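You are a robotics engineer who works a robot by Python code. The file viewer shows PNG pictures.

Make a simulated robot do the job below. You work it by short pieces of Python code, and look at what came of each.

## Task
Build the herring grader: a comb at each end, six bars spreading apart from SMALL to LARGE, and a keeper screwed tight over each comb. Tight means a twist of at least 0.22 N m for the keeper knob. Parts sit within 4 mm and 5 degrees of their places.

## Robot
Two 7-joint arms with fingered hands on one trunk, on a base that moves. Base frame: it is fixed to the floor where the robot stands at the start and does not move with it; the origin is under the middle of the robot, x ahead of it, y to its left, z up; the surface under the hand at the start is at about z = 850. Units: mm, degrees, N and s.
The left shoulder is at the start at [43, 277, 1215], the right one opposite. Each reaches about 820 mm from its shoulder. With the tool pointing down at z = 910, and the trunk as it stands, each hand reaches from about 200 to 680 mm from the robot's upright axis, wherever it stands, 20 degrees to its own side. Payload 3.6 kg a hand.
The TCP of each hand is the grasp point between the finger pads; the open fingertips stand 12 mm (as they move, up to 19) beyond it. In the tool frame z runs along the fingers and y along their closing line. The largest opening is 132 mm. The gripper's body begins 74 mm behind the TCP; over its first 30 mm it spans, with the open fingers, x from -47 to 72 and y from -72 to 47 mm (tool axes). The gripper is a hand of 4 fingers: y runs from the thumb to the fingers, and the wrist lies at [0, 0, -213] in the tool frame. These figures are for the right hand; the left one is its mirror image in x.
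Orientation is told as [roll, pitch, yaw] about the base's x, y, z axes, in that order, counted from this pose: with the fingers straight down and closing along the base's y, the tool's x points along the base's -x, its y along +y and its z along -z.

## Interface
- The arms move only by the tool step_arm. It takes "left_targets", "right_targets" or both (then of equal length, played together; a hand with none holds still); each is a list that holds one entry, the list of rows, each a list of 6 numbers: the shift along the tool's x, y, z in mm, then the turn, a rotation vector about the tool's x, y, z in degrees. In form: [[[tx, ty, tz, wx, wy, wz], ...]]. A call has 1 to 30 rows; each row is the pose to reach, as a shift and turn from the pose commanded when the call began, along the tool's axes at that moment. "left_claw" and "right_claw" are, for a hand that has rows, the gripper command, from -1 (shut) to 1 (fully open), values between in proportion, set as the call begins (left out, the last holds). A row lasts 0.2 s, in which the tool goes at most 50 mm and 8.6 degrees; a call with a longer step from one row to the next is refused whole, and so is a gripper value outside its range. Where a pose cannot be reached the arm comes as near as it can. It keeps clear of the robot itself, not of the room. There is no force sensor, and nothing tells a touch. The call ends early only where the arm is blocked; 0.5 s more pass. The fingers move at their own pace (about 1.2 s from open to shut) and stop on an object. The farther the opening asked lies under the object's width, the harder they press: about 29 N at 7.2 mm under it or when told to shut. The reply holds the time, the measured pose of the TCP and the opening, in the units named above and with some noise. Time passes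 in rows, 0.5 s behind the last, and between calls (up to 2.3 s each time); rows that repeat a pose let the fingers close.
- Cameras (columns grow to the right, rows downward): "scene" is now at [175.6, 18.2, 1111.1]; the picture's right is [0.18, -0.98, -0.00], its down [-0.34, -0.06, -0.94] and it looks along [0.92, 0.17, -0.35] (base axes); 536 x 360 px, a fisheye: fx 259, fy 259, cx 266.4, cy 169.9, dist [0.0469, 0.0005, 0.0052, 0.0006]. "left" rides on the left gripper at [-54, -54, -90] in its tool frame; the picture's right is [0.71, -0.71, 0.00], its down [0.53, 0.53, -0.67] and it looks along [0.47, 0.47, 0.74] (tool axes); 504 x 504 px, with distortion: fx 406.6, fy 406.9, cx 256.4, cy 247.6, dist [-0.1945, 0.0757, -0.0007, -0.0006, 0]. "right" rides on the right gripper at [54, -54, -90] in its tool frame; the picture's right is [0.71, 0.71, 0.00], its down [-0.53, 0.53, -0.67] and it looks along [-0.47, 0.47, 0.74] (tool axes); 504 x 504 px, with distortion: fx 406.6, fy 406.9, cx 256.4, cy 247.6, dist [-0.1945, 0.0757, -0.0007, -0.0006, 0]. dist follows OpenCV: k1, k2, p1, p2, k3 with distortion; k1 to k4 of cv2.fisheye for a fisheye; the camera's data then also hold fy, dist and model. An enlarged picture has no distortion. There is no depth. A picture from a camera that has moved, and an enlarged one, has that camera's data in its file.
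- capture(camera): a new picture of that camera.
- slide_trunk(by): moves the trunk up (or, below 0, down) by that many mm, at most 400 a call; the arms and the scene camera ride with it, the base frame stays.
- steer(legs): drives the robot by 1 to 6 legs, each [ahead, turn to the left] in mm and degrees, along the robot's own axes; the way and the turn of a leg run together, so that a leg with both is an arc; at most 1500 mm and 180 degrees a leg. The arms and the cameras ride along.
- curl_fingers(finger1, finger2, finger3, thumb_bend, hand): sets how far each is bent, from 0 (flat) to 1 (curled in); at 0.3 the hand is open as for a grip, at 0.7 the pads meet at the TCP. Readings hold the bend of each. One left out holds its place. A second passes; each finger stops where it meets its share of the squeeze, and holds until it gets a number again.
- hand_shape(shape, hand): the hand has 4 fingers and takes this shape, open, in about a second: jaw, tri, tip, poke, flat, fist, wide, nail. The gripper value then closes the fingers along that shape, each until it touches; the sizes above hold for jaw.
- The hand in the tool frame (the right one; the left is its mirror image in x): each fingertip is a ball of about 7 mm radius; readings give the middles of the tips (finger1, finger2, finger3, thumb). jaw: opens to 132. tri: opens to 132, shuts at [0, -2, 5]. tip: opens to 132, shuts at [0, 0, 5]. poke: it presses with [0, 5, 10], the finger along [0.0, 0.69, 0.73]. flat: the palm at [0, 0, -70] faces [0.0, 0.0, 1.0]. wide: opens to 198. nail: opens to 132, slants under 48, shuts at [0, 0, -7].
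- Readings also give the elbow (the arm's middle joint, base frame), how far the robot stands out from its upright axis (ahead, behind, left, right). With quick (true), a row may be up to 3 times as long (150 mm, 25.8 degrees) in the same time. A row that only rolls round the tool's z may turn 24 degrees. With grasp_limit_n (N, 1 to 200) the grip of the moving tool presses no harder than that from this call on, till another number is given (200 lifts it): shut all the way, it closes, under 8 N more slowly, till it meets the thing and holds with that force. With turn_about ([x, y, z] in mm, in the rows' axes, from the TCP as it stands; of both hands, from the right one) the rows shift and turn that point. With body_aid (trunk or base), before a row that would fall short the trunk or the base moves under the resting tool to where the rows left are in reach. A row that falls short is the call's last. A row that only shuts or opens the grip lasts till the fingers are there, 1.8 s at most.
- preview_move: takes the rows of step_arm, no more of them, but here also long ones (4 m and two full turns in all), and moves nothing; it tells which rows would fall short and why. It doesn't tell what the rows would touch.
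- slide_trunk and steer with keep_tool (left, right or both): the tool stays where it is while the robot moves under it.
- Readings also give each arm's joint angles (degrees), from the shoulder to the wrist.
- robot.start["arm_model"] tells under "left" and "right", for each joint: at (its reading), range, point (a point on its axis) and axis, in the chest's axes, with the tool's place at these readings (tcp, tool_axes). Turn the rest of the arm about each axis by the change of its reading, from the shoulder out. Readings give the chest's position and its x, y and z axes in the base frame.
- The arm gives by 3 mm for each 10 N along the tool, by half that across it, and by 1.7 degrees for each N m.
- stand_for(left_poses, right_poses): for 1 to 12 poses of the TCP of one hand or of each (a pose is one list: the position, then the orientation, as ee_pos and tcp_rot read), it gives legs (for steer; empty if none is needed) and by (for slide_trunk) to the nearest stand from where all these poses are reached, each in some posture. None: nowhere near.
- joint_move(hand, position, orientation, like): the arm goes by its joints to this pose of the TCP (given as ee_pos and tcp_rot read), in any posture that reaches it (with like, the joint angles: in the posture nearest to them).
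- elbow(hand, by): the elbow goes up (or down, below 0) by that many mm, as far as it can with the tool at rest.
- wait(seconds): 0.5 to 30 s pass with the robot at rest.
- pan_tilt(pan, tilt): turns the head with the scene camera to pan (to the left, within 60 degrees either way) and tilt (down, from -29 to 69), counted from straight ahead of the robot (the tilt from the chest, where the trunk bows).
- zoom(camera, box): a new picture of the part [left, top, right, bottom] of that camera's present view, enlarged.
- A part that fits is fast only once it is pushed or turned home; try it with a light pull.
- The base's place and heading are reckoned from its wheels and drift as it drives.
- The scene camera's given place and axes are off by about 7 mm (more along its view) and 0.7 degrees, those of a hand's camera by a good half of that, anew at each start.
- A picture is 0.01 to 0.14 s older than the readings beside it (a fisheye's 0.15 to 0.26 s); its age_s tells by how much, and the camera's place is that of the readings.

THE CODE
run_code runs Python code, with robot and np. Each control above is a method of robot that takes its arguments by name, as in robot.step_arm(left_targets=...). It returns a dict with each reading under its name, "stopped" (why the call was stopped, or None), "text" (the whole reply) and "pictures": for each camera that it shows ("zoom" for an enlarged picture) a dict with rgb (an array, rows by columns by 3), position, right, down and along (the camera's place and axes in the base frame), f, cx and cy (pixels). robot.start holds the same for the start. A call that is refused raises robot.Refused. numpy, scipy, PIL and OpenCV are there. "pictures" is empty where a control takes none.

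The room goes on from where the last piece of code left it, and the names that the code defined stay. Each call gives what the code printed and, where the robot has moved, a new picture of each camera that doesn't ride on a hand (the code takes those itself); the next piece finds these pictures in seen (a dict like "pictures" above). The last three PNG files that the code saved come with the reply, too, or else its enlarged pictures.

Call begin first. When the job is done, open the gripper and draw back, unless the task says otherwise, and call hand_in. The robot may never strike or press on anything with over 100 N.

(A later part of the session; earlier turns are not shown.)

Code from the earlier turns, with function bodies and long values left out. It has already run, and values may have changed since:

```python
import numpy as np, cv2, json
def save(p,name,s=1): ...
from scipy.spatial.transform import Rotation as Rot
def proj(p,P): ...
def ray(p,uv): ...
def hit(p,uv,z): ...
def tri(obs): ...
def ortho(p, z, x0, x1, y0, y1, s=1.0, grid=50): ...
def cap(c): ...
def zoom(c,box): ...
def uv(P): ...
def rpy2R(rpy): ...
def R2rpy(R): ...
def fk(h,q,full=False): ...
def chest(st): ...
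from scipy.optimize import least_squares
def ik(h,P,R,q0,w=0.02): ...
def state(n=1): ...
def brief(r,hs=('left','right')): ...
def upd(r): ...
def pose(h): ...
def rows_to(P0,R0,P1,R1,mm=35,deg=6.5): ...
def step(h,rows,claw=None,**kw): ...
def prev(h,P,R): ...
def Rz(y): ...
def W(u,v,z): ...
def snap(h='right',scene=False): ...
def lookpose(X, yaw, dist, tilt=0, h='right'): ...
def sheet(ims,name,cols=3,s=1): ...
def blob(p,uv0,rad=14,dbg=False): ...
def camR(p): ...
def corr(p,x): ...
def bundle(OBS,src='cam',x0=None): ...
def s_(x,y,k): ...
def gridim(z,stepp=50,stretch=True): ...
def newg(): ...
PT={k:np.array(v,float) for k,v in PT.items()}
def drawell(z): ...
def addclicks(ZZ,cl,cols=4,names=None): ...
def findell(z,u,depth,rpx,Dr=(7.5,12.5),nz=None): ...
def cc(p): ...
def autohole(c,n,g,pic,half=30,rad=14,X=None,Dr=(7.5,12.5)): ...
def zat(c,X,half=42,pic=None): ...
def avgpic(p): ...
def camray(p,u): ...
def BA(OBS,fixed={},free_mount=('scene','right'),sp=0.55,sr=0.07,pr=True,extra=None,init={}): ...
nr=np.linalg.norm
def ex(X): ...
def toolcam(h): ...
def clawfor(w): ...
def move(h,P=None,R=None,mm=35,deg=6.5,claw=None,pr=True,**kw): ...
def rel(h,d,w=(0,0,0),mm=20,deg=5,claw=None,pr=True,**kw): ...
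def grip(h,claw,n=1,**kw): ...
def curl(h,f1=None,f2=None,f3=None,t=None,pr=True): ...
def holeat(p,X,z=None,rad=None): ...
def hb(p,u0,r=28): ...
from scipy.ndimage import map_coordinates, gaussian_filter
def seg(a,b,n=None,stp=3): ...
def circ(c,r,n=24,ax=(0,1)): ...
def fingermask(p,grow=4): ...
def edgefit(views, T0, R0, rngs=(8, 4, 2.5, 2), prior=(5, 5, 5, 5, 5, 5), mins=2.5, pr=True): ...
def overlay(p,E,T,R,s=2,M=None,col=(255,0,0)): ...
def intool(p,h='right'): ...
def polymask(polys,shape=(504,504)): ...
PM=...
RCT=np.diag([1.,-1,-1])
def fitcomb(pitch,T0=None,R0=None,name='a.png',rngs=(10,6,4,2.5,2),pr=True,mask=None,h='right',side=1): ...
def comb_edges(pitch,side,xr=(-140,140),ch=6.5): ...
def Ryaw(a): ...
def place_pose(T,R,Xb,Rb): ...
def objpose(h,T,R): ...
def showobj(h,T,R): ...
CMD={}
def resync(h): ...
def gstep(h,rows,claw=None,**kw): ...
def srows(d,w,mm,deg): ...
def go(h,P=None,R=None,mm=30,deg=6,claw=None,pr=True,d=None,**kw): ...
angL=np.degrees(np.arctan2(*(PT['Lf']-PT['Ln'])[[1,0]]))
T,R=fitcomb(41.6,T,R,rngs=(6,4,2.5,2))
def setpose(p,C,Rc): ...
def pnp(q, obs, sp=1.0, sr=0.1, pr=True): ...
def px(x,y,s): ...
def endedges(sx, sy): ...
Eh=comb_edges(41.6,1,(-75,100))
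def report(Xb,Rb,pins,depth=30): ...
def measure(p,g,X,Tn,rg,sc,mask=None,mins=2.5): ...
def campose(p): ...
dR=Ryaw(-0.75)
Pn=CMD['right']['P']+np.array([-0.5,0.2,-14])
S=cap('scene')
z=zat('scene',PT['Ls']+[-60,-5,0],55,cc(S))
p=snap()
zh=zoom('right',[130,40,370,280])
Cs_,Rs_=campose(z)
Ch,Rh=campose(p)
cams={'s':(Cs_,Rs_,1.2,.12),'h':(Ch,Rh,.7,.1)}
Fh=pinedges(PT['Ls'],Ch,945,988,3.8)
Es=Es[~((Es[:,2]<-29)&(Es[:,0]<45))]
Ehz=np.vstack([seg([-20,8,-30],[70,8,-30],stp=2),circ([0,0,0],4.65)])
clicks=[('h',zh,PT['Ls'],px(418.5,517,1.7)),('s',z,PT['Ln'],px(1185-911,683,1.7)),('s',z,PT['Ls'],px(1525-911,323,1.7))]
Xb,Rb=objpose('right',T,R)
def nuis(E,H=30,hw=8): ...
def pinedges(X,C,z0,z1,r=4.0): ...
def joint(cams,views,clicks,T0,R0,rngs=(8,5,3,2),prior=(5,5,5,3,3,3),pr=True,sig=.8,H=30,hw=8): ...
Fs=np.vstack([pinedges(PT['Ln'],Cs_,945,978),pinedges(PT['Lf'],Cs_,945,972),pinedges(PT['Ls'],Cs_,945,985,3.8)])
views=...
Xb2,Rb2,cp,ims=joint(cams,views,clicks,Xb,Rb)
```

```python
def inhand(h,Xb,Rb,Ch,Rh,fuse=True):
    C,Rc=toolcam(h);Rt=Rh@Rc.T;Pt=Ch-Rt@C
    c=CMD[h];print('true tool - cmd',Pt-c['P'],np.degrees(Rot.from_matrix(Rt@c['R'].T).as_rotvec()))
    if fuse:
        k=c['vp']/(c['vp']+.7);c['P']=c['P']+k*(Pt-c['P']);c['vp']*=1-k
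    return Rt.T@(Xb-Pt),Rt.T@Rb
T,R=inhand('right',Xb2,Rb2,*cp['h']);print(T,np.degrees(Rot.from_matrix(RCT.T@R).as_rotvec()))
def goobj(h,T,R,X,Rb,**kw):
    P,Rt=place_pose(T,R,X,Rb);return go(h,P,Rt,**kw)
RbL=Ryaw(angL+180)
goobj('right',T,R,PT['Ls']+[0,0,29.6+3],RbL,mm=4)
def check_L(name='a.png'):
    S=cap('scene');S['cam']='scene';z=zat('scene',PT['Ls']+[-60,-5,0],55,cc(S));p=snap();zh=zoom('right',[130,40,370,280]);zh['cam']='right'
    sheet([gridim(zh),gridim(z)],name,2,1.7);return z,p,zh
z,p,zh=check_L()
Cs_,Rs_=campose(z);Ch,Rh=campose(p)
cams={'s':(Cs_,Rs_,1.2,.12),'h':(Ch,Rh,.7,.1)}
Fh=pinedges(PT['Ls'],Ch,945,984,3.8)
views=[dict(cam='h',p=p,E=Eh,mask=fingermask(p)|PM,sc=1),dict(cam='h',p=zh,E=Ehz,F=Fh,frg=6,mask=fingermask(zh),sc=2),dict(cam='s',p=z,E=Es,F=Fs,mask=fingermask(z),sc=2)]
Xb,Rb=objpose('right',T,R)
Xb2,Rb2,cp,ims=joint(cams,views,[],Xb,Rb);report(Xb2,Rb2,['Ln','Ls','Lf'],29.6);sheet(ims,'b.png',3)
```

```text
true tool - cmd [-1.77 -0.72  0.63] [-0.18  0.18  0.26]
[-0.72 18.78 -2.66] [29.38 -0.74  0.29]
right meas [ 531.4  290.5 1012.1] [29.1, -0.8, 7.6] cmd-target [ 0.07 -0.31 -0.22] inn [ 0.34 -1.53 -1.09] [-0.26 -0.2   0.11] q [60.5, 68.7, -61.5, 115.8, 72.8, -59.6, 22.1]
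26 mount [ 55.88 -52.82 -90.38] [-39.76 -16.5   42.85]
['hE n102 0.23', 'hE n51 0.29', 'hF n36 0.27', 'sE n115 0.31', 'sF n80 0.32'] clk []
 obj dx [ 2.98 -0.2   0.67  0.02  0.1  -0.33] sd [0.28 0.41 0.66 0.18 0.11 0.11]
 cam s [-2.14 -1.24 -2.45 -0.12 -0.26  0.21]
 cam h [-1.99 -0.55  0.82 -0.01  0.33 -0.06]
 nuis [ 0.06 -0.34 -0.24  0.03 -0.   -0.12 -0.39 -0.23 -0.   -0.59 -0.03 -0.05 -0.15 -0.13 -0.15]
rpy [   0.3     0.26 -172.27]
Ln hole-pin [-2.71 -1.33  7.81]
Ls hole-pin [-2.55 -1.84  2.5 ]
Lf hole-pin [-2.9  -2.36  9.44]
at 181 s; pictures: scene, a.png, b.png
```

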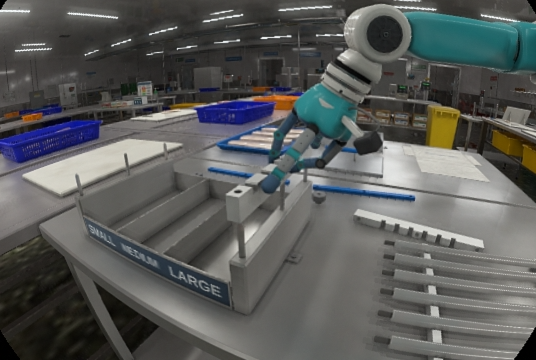

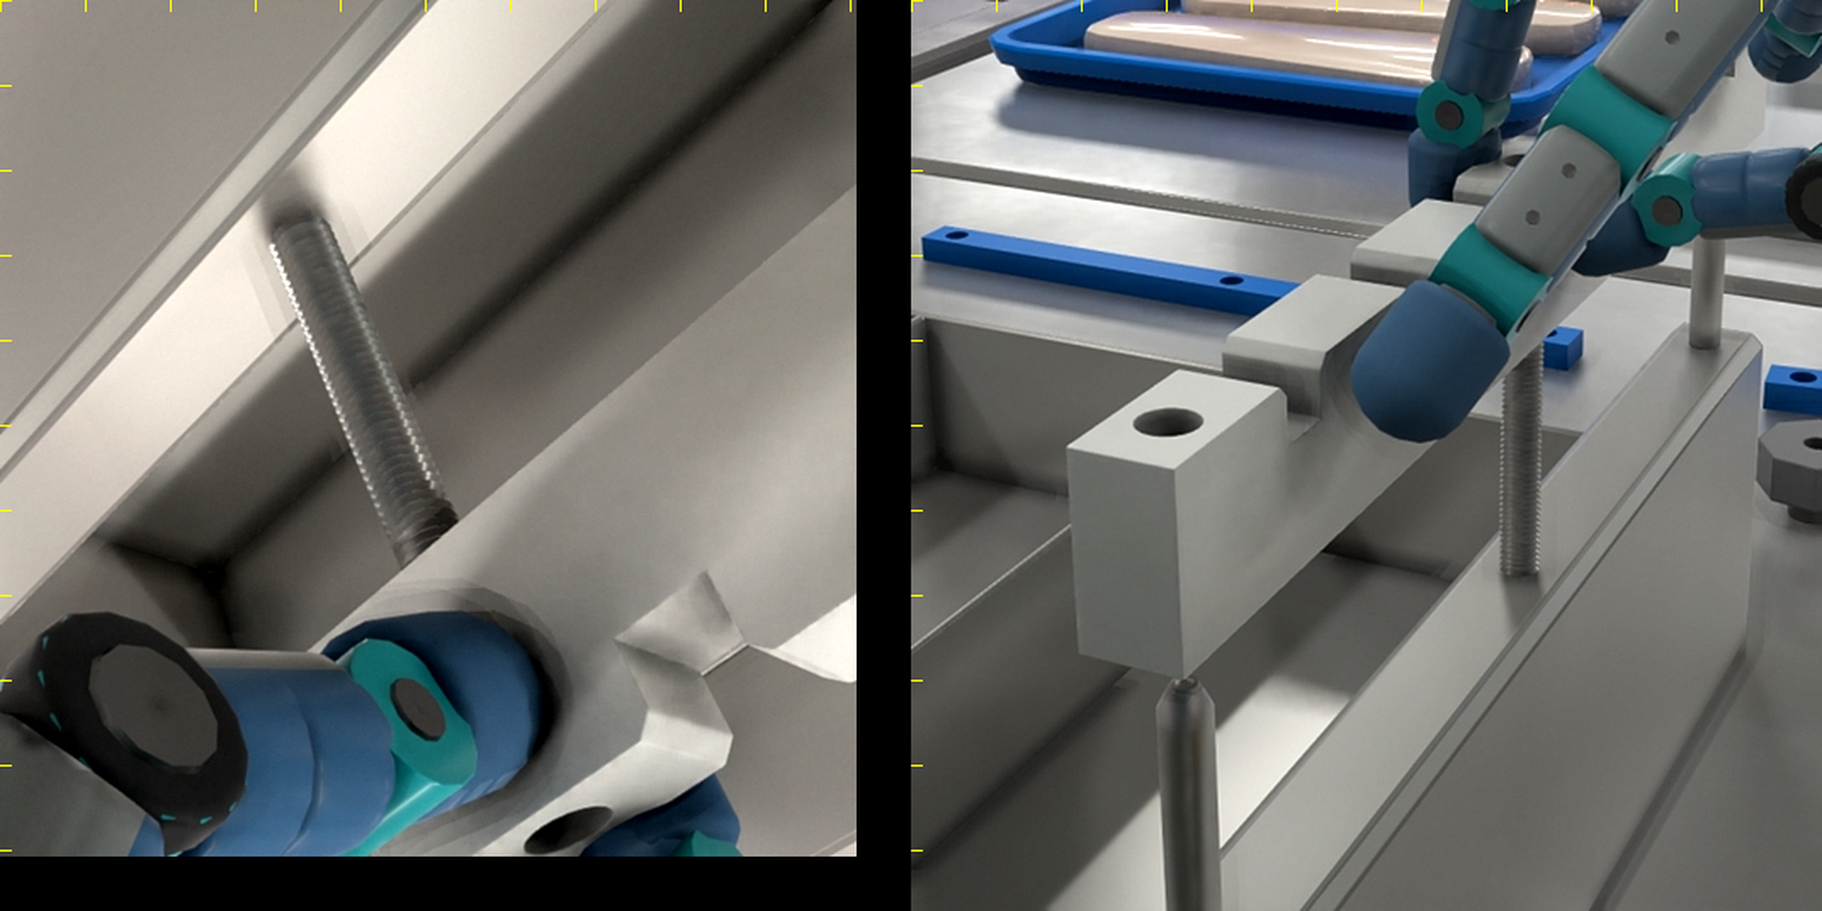

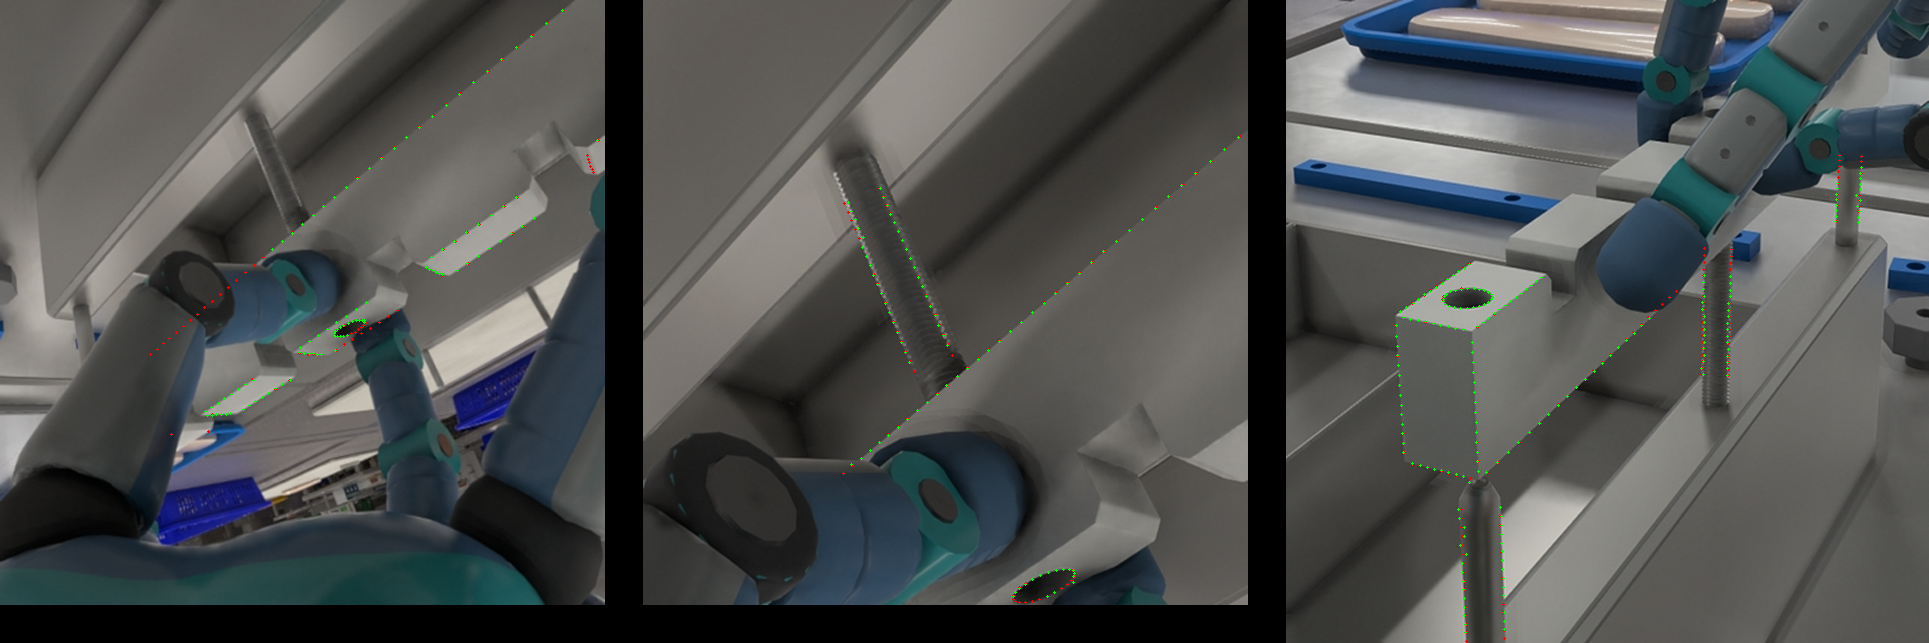

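```python
def meas_L(Xb,Rb,pr=True,hb_=np.array([-1.2,-.7,.4])):
    z,p,zh=check_L()
    Cs_,Rs_=campose(z);Ch,Rh=campose(p)
    cams={'s':(Cs_+[0,.5,-.3],Rs_,.6,.06),'h':(Ch+hb_,Rh,.7,.1)}
    Fh=pinedges(PT['Ls'],Ch,945,984,3.8)
    views=[dict(cam='h',p=p,E=Eh,mask=fingermask(p)|PM,sc=1),dict(cam='h',p=zh,E=Ehz,F=Fh,frg=7,mask=fingermask(zh),sc=2),dict(cam='s',p=z,E=Es,F=Fs,mask=fingermask(z),sc=2)]
    clicks=[('s',z,PT['Ln'],px(1185-911,683,1.7))]
    Xb2,Rb2,cp,ims=joint(cams,views,clicks,Xb+hb_,Rb);report(Xb2,Rb2,['Ln','Ls','Lf'],29.6);sheet(ims,'b.png',3)
    return Xb2,Rb2,cp
go('right',d=[2.2,1.2,0])
Xb2,Rb2,cp=meas_L(*objpose('right',T,R))
```

```text
right meas [ 533.2  292.8 1012.5] [29.1, -0.8, 7.6] cmd-target [-0.02 -0.02 -0.08] inn [-0.13 -0.12 -0.46] [-0.19 -0.15  0.08] q [60.6, 68.6, -61.4, 115.1, 73.3, -59.6, 21.2]
27 mount [ 54.22 -53.9  -90.96] [-39.67 -16.59  42.88]
['hE n107 0.26', 'hE n50 0.01', 'hF n36 0.14', 'sE n115 0.03', 'sF n80 0.42'] clk [-0.53  0.01]
 obj dx [ 0.86  0.26 -0.28  0.01 -0.04  0.02] sd [0.25 0.36 0.36 0.16 0.1  0.1 ]
 cam s [-0.05  0.03  0.38  0.01  0.01  0.01]
 cam h [-0.7   0.43 -0.48 -0.01 -0.09  0.09]
 nuis [-0.03 -0.47 -0.22  0.22  0.   -0.17 -0.52 -0.27 -0.   -0.56 -0.11 -0.5  -0.17 -0.12 -0.2 ]
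rpy [   0.29    0.12 -171.92]
Ln hole-pin [ 0.09 -0.65  7.98]
Ls hole-pin [ 0.15 -0.4   2.36]
Lf hole-pin [-0.3  -0.17  8.99]
at 182 s; pictures: scene, a.png, b.png
```

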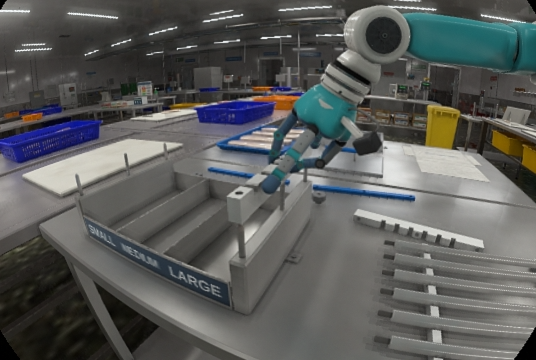

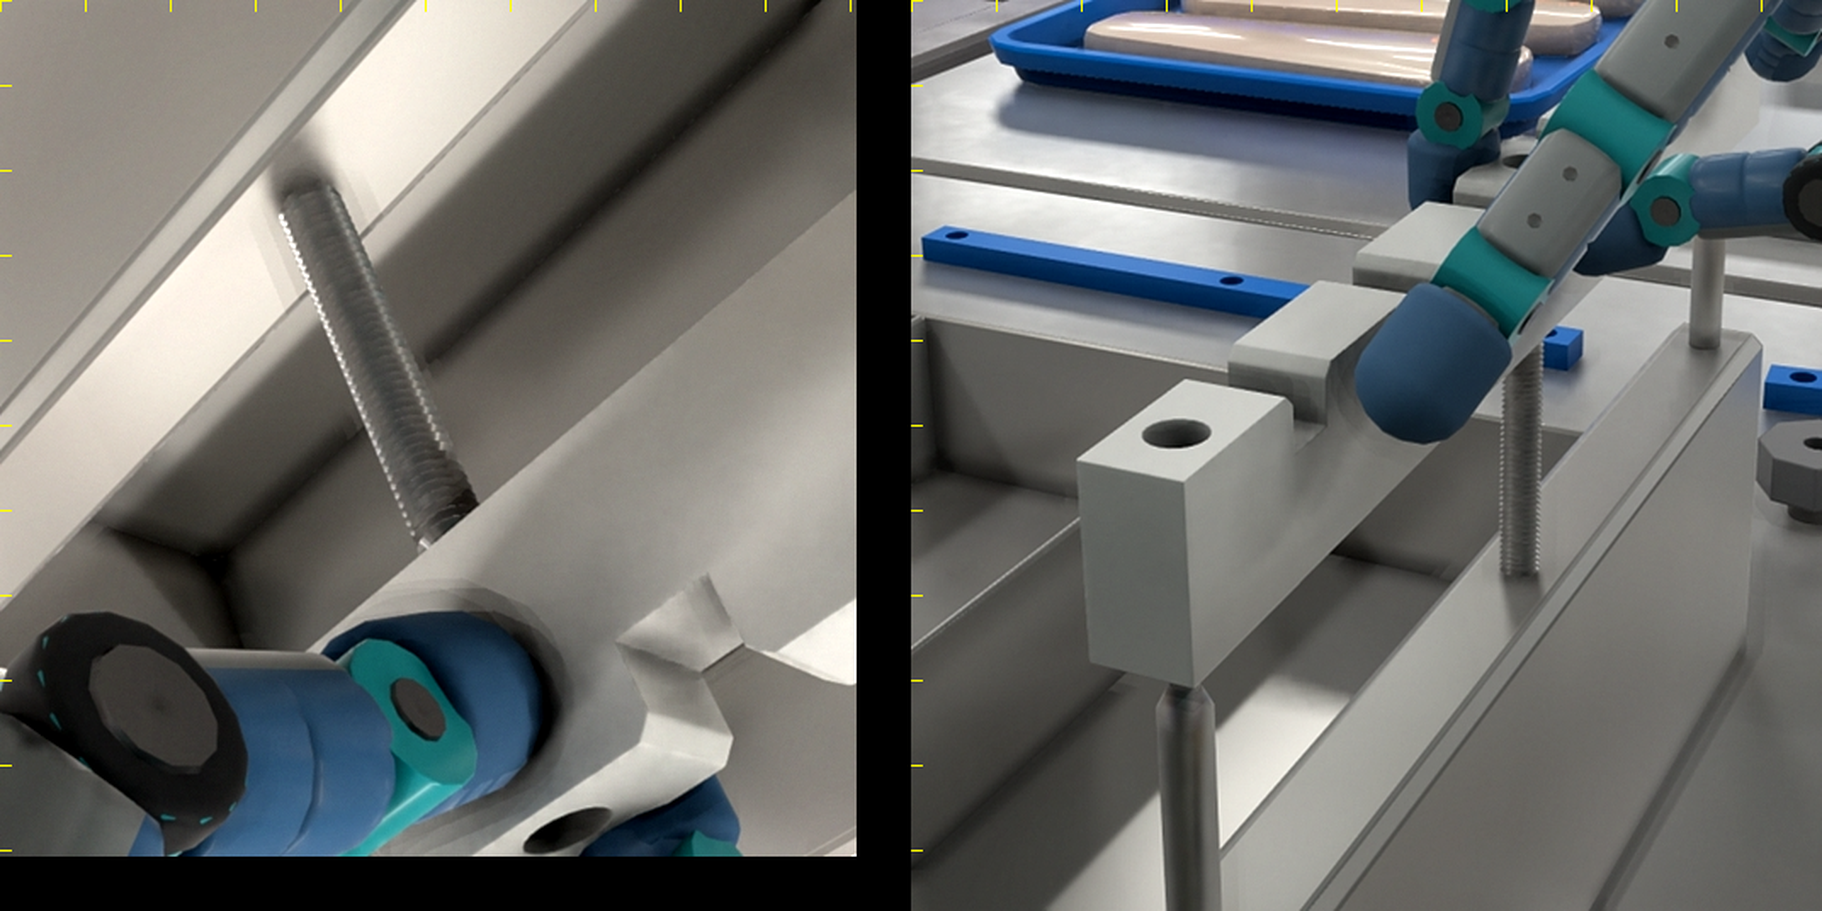

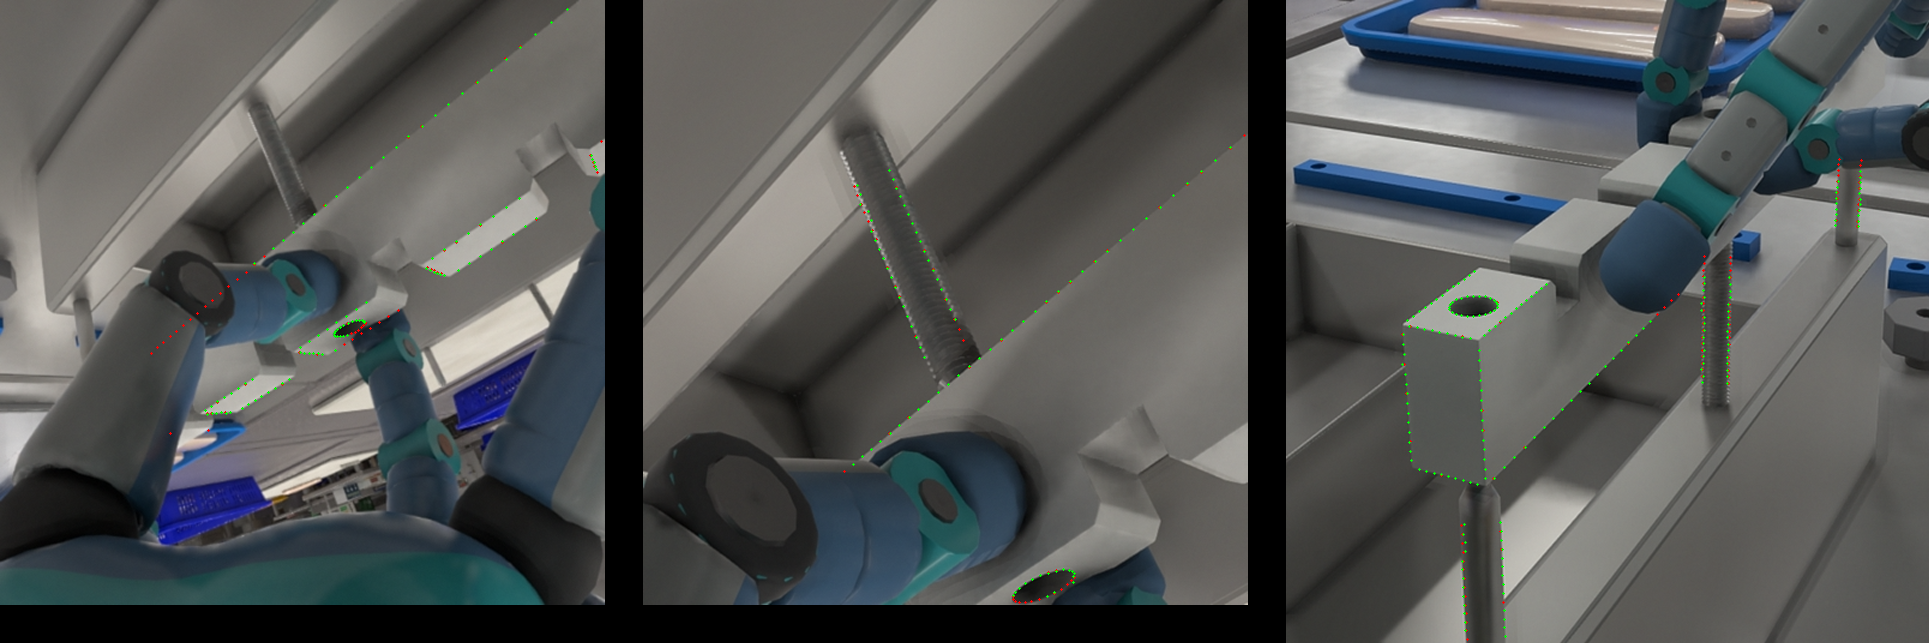

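```python
go('right',d=[0,0.3,-7],mm=1.5)
fitcomb(41.6,T,R,rngs=(6,4,2.5,2),name=None)
Xb2,Rb2,cp=meas_L(*objpose('right',T,R))
```

```text
right meas [ 534.2  293.4 1006.4] [29.0, -0.9, 7.6] cmd-target [0.14 0.03 0.08] inn [0.9  0.2  0.52] [-0.23 -0.23  0.06] q [59.9, 68.2, -61.8, 114.8, 72.4, -59.0, 21.3]
comb in tool [-0.69 19.2  -2.61] [29.77 -2.87 -0.69] 99 tcp z 1006.4
28 mount [ 54.93 -55.38 -91.38] [-39.74 -16.41  42.95]
['hE n99 0.10', 'hE n47 0.05', 'hF n33 0.17', 'sE n64 0.16', 'sF n68 0.50'] clk [-0.89  0.01]
 obj dx [ 1.42  0.11 -0.49  0.44 -2.42 -0.04] sd [0.29 0.46 0.48 0.23 0.12 0.12]
 cam s [-0.29 -0.03  0.38 -0.01 -0.02  0.01]
 cam h [-1.21 -0.02 -0.44 -0.    0.04  0.07]
 nuis [-0.01 -0.16 -0.24  0.27  0.   -0.08 -0.25 -0.25  0.   -0.55 -0.08 -0.5   0.02 -0.22 -0.22]
rpy [   0.82   -2.16 -172.  ]
Ln hole-pin [-0.57 -0.21  6.76]
Ls hole-pin [-0.58 -0.15 -3.96]
Lf hole-pin [-1.1  -0.1  -2.43]
at 184 s; pictures: scene, a.png, b.png
```

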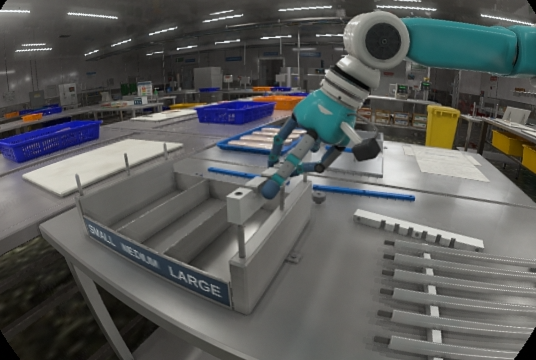

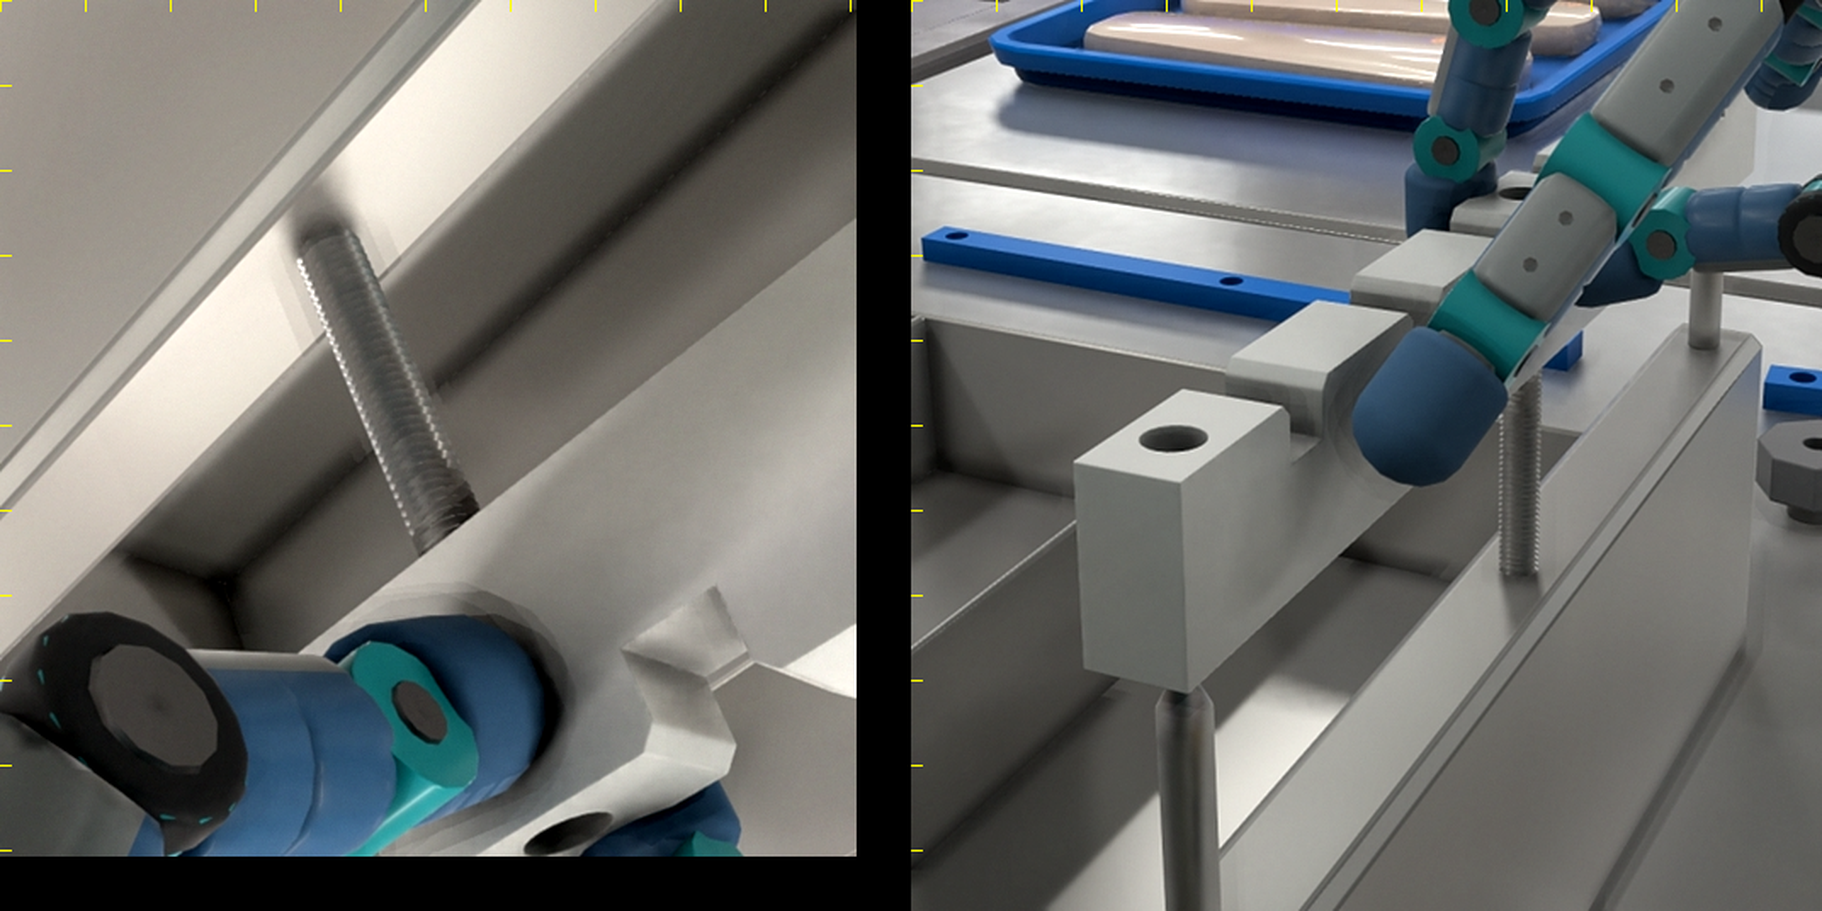

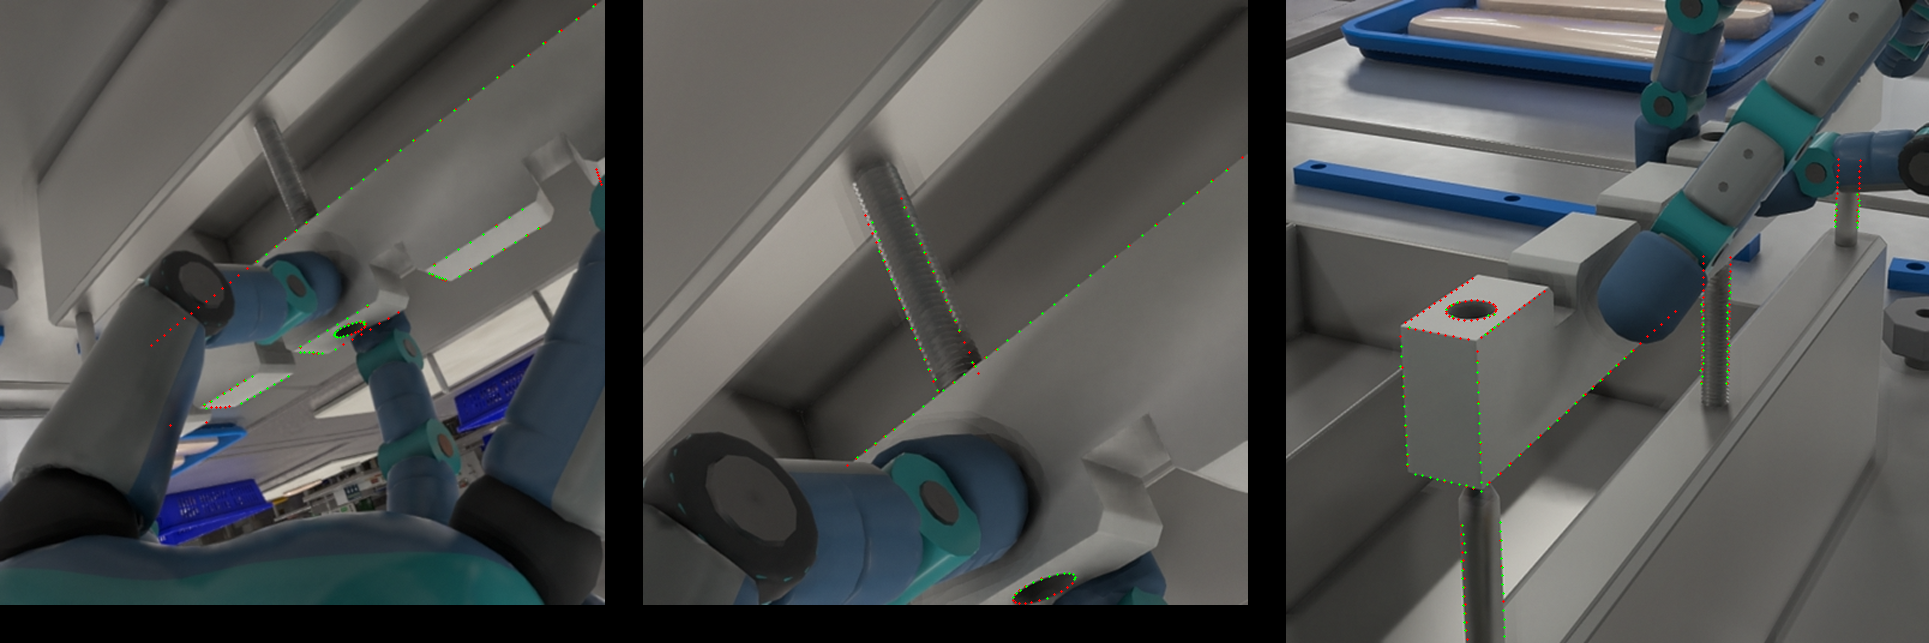

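```python
def rot_about(h,X,w,d=(0,0,0),**kw):
    c=CMD[h];Rr=Rot.from_rotvec(np.radians(w)).as_matrix();X=np.array(X,float)
    return go(h,X+Rr@(c['P']-X)+np.array(d,float),Rr@c['R'],**kw)
CMD['right']['contact']=True
axL=Ryaw(angL)@np.array([0,1.,0])
rot_about('right',PT['Ls'],-2.0*axL,d=[0,0,-3],mm=1.5,deg=.6)
T,R=fitcomb(41.6,T,R,rngs=(10,6,4,2.5,2),name=None);showobj('right',T,R)
go('right',d=[0,0,-8],mm=1.5)
T,R=fitcomb(41.6,T,R,rngs=(10,6,4,2.5,2),name=None);showobj('right',T,R)
z,p,zh=check_L()
```

```text
right meas [ 534.3  292.6 1002.6] [29.1, -2.6, 7.3] cmd-target [0. 0. 0.] inn [ 1.34 -0.56 -0.42] [-0.15  0.12 -0.25] q [59.9, 67.9, -62.3, 115.9, 69.3, -59.7, 23.3]
comb in tool [-0.75 19.17 -2.72] [29.65 -3.26 -0.76] 106 tcp z 1002.6
object at [ 532.56  307.93 1014.32] rpy [   0.56   -0.71 -172.64]
right meas [532.8 291.7 994.7] [29.1, -2.6, 7.3] cmd-target [0. 0. 0.] inn [-0.16 -1.46 -0.32] [-0.15  0.12 -0.25] q [59.0, 67.4, -62.7, 115.5, 68.2, -59.0, 23.3]
comb in tool [-0.66 19.12 -2.79] [29.52 -2.6  -0.56] 104 tcp z 994.7
object at [ 530.97  306.94 1006.45] rpy [   0.43   -0.03 -172.6 ]
29 mount [ 54.02 -52.46 -91.35] [-39.76 -16.33  42.94]
at 187 s; pictures: scene, a.png
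```

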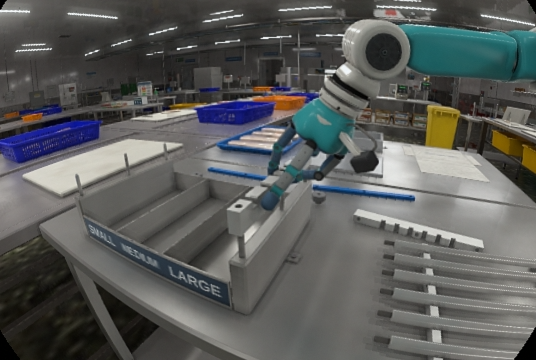

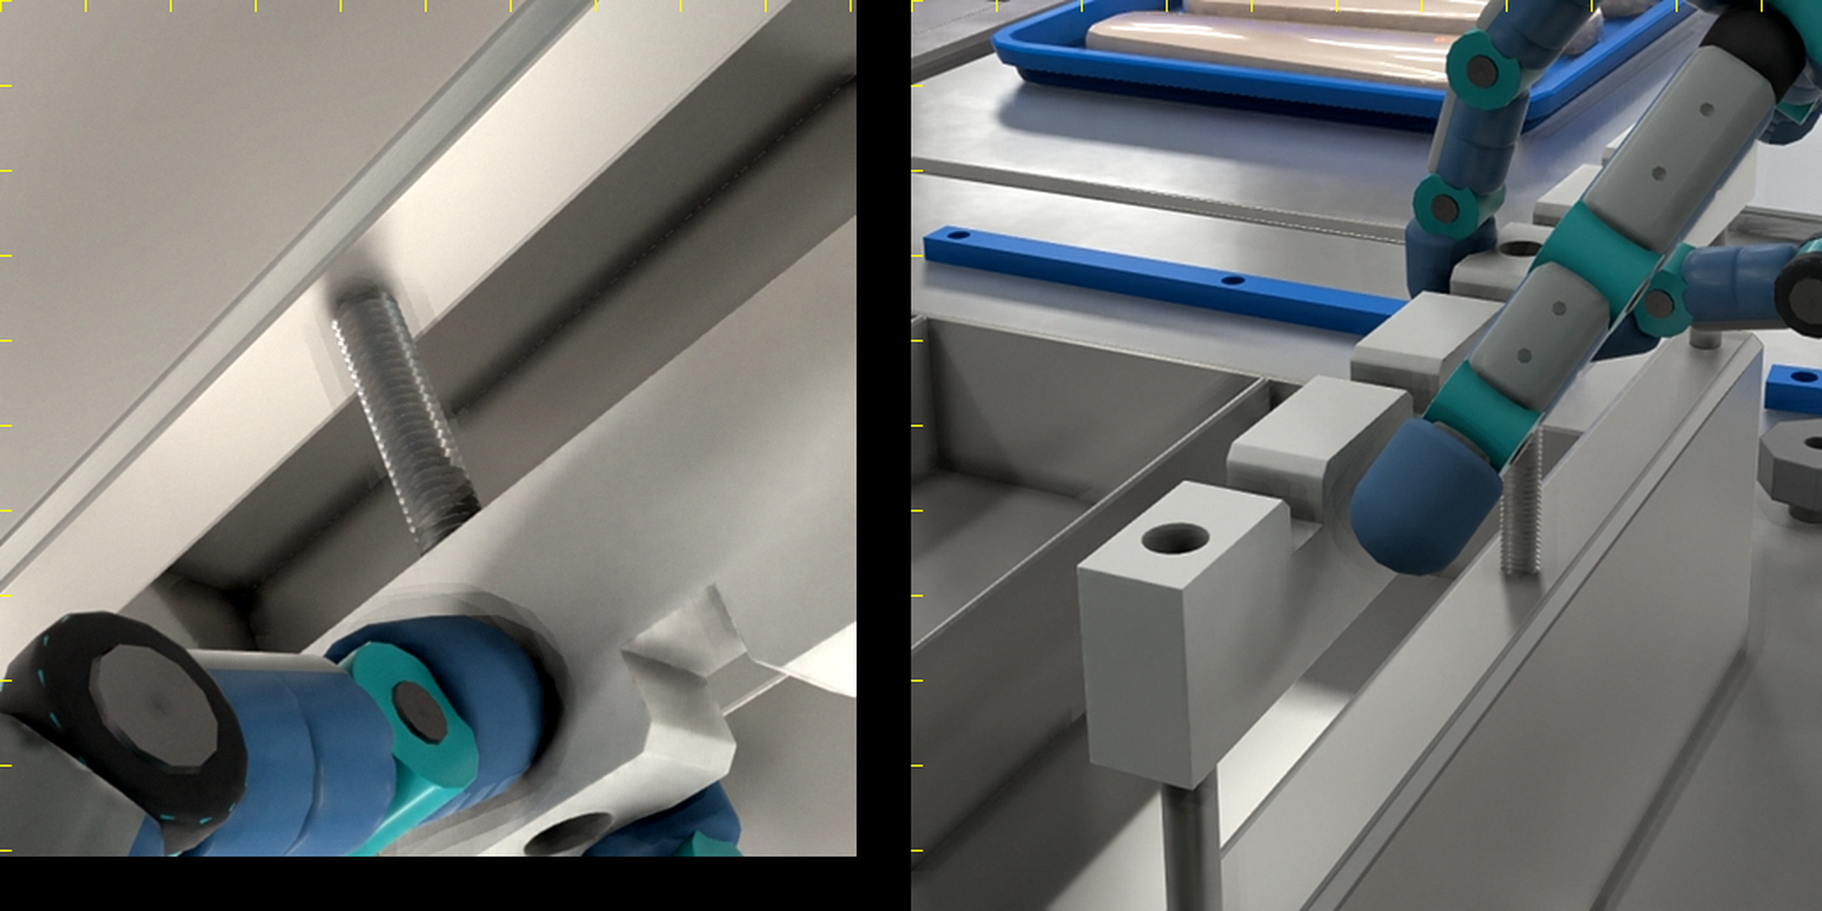

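```python
for dz in (12,12,11):
    go('right',d=[0,0,-dz],mm=3)
    T,R=fitcomb(41.6,T,R,rngs=(10,6,4,2.5,2),name=None);showobj('right',T,R)
    if nr(CMD['right']['inn'])>3.5: break
z,p,zh=check_L()
S=cap('scene');S['cam']='scene';save(zat('scene',PT['Ls']+[-40,0,-20],75,cc(S)),'b.png',1.5)
```

```text
right meas [532.6 291.  983.2] [29.2, -2.7, 7.3] cmd-target [0. 0. 0.] inn [-0.36 -2.16  0.18] [-0.03  0.04 -0.25] q [57.8, 66.8, -63.2, 115.2, 66.5, -58.2, 23.6]
comb in tool [-0.76 19.06 -2.67] [29.1  -2.92 -0.43] 100 tcp z 983.2
object at [530.86 306.24 994.86] rpy [  -0.08   -0.21 -172.38]
right meas [533.3 292.3 970.3] [29.1, -2.6, 7.4] cmd-target [0. 0. 0.] inn [ 0.34 -0.86 -0.72] [-0.15  0.12 -0.15] q [56.7, 65.9, -64.6, 114.0, 64.6, -56.4, 23.7]
comb in tool [-0.65 19.22 -2.67] [28.99 -2.55 -0.51] 107 tcp z 970.3
object at [531.42 307.68 982.  ] rpy [  -0.1     0.03 -172.45]
right meas [533.3 292.  961.3] [29.1, -2.7, 7.3] cmd-target [0. 0. 0.] inn [ 0.34 -1.16  1.28] [-0.13  0.02 -0.25] q [55.8, 65.2, -65.1, 113.4, 63.3, -55.7, 23.8]
comb in tool [-0.68 19.33 -2.72] [28.89 -2.63 -0.64] 107 tcp z 961.3
object at [531.44 307.45 973.09] rpy [  -0.21    0.02 -172.66]
30 mount [ 54.82 -52.97 -92.25] [-39.72 -16.4   42.96]
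at 192 s; pictures: scene, a.png, b.png
```

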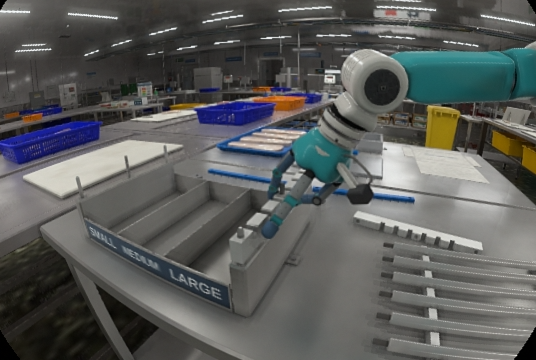

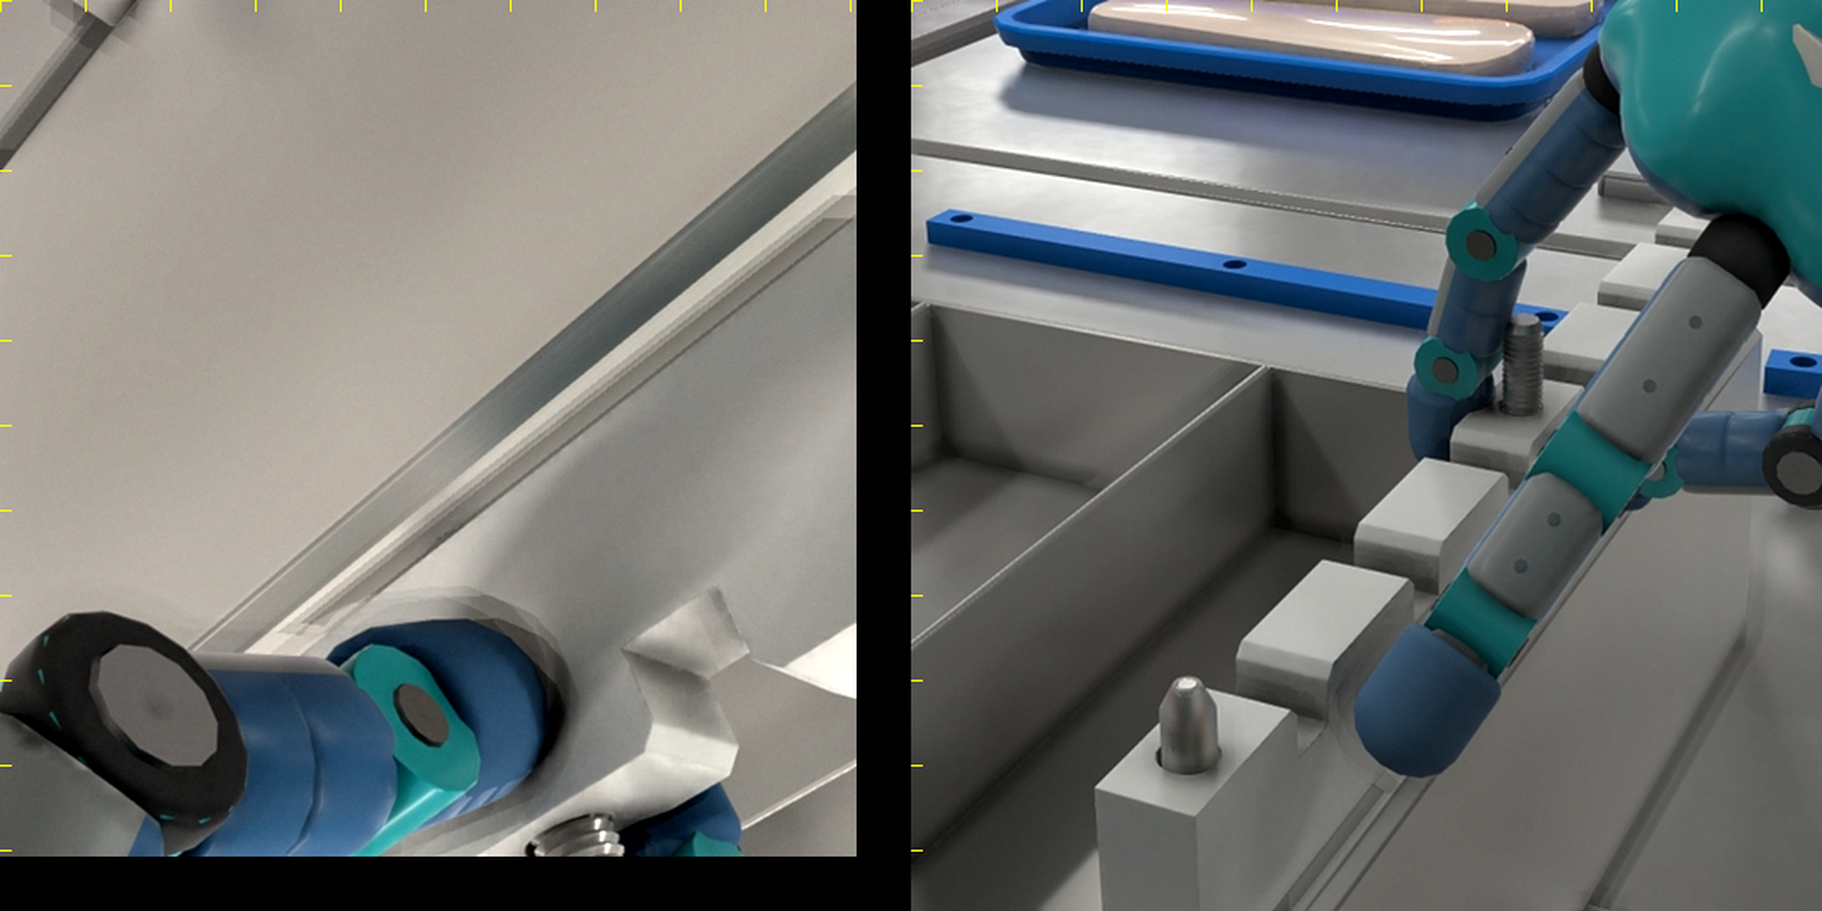

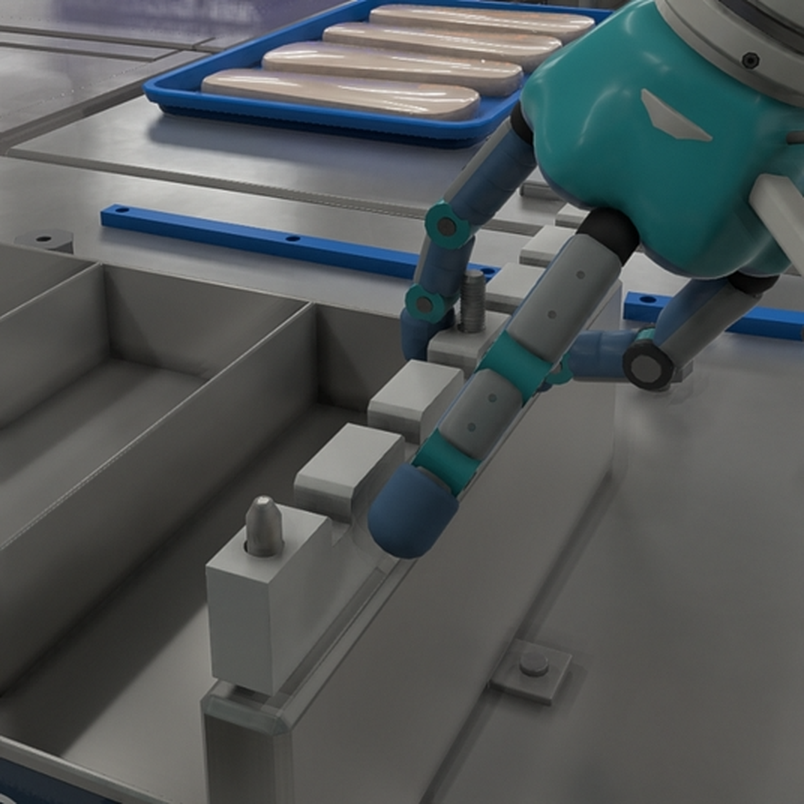

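```python
go('right',d=[0,0,-2],mm=1)
curl('right',None,.5,None,.6)
CMD['right']['contact']=False
go('right',d=[0,0,80],mm=12)
S=cap('scene');S['cam']='scene';z=zat('scene',PT['Ls']+[-40,0,-20],65,cc(S));p=snap();sheet([p,z],'a.png',2,1.6)
```

```text
right meas [533.7 291.8 958.9] [29.2, -2.7, 7.5] cmd-target [0. 0. 0.] inn [ 0.74 -1.36  0.88] [-0.03  0.04 -0.05] q [55.5, 65.2, -65.1, 113.3, 63.1, -55.4, 23.7]
curl {'finger2': 0.5, 'thumb_bend': 0.6} -> [0.0, 0.5, 0.0, 0.6] [[99.2, 0.0, -11.8], [-0.3, 40.5, 5.3], [-99.1, 0.3, -11.7], [0.3, -22.8, 4.6]] w 87.7 None
right meas [ 531.6  293.7 1037.5] [29.3, -2.6, 7.3] cmd-target [-0.27  0.11 -0.1 ] inn [-1.36  0.54 -0.52] [ 0.05  0.15 -0.24] q [62.4, 69.0, -60.2, 116.5, 73.2, -62.4, 22.7]
31 mount [ 52.76 -53.31 -91.43] [-39.72 -16.45  42.93]
at 197 s; pictures: scene, a.png
```

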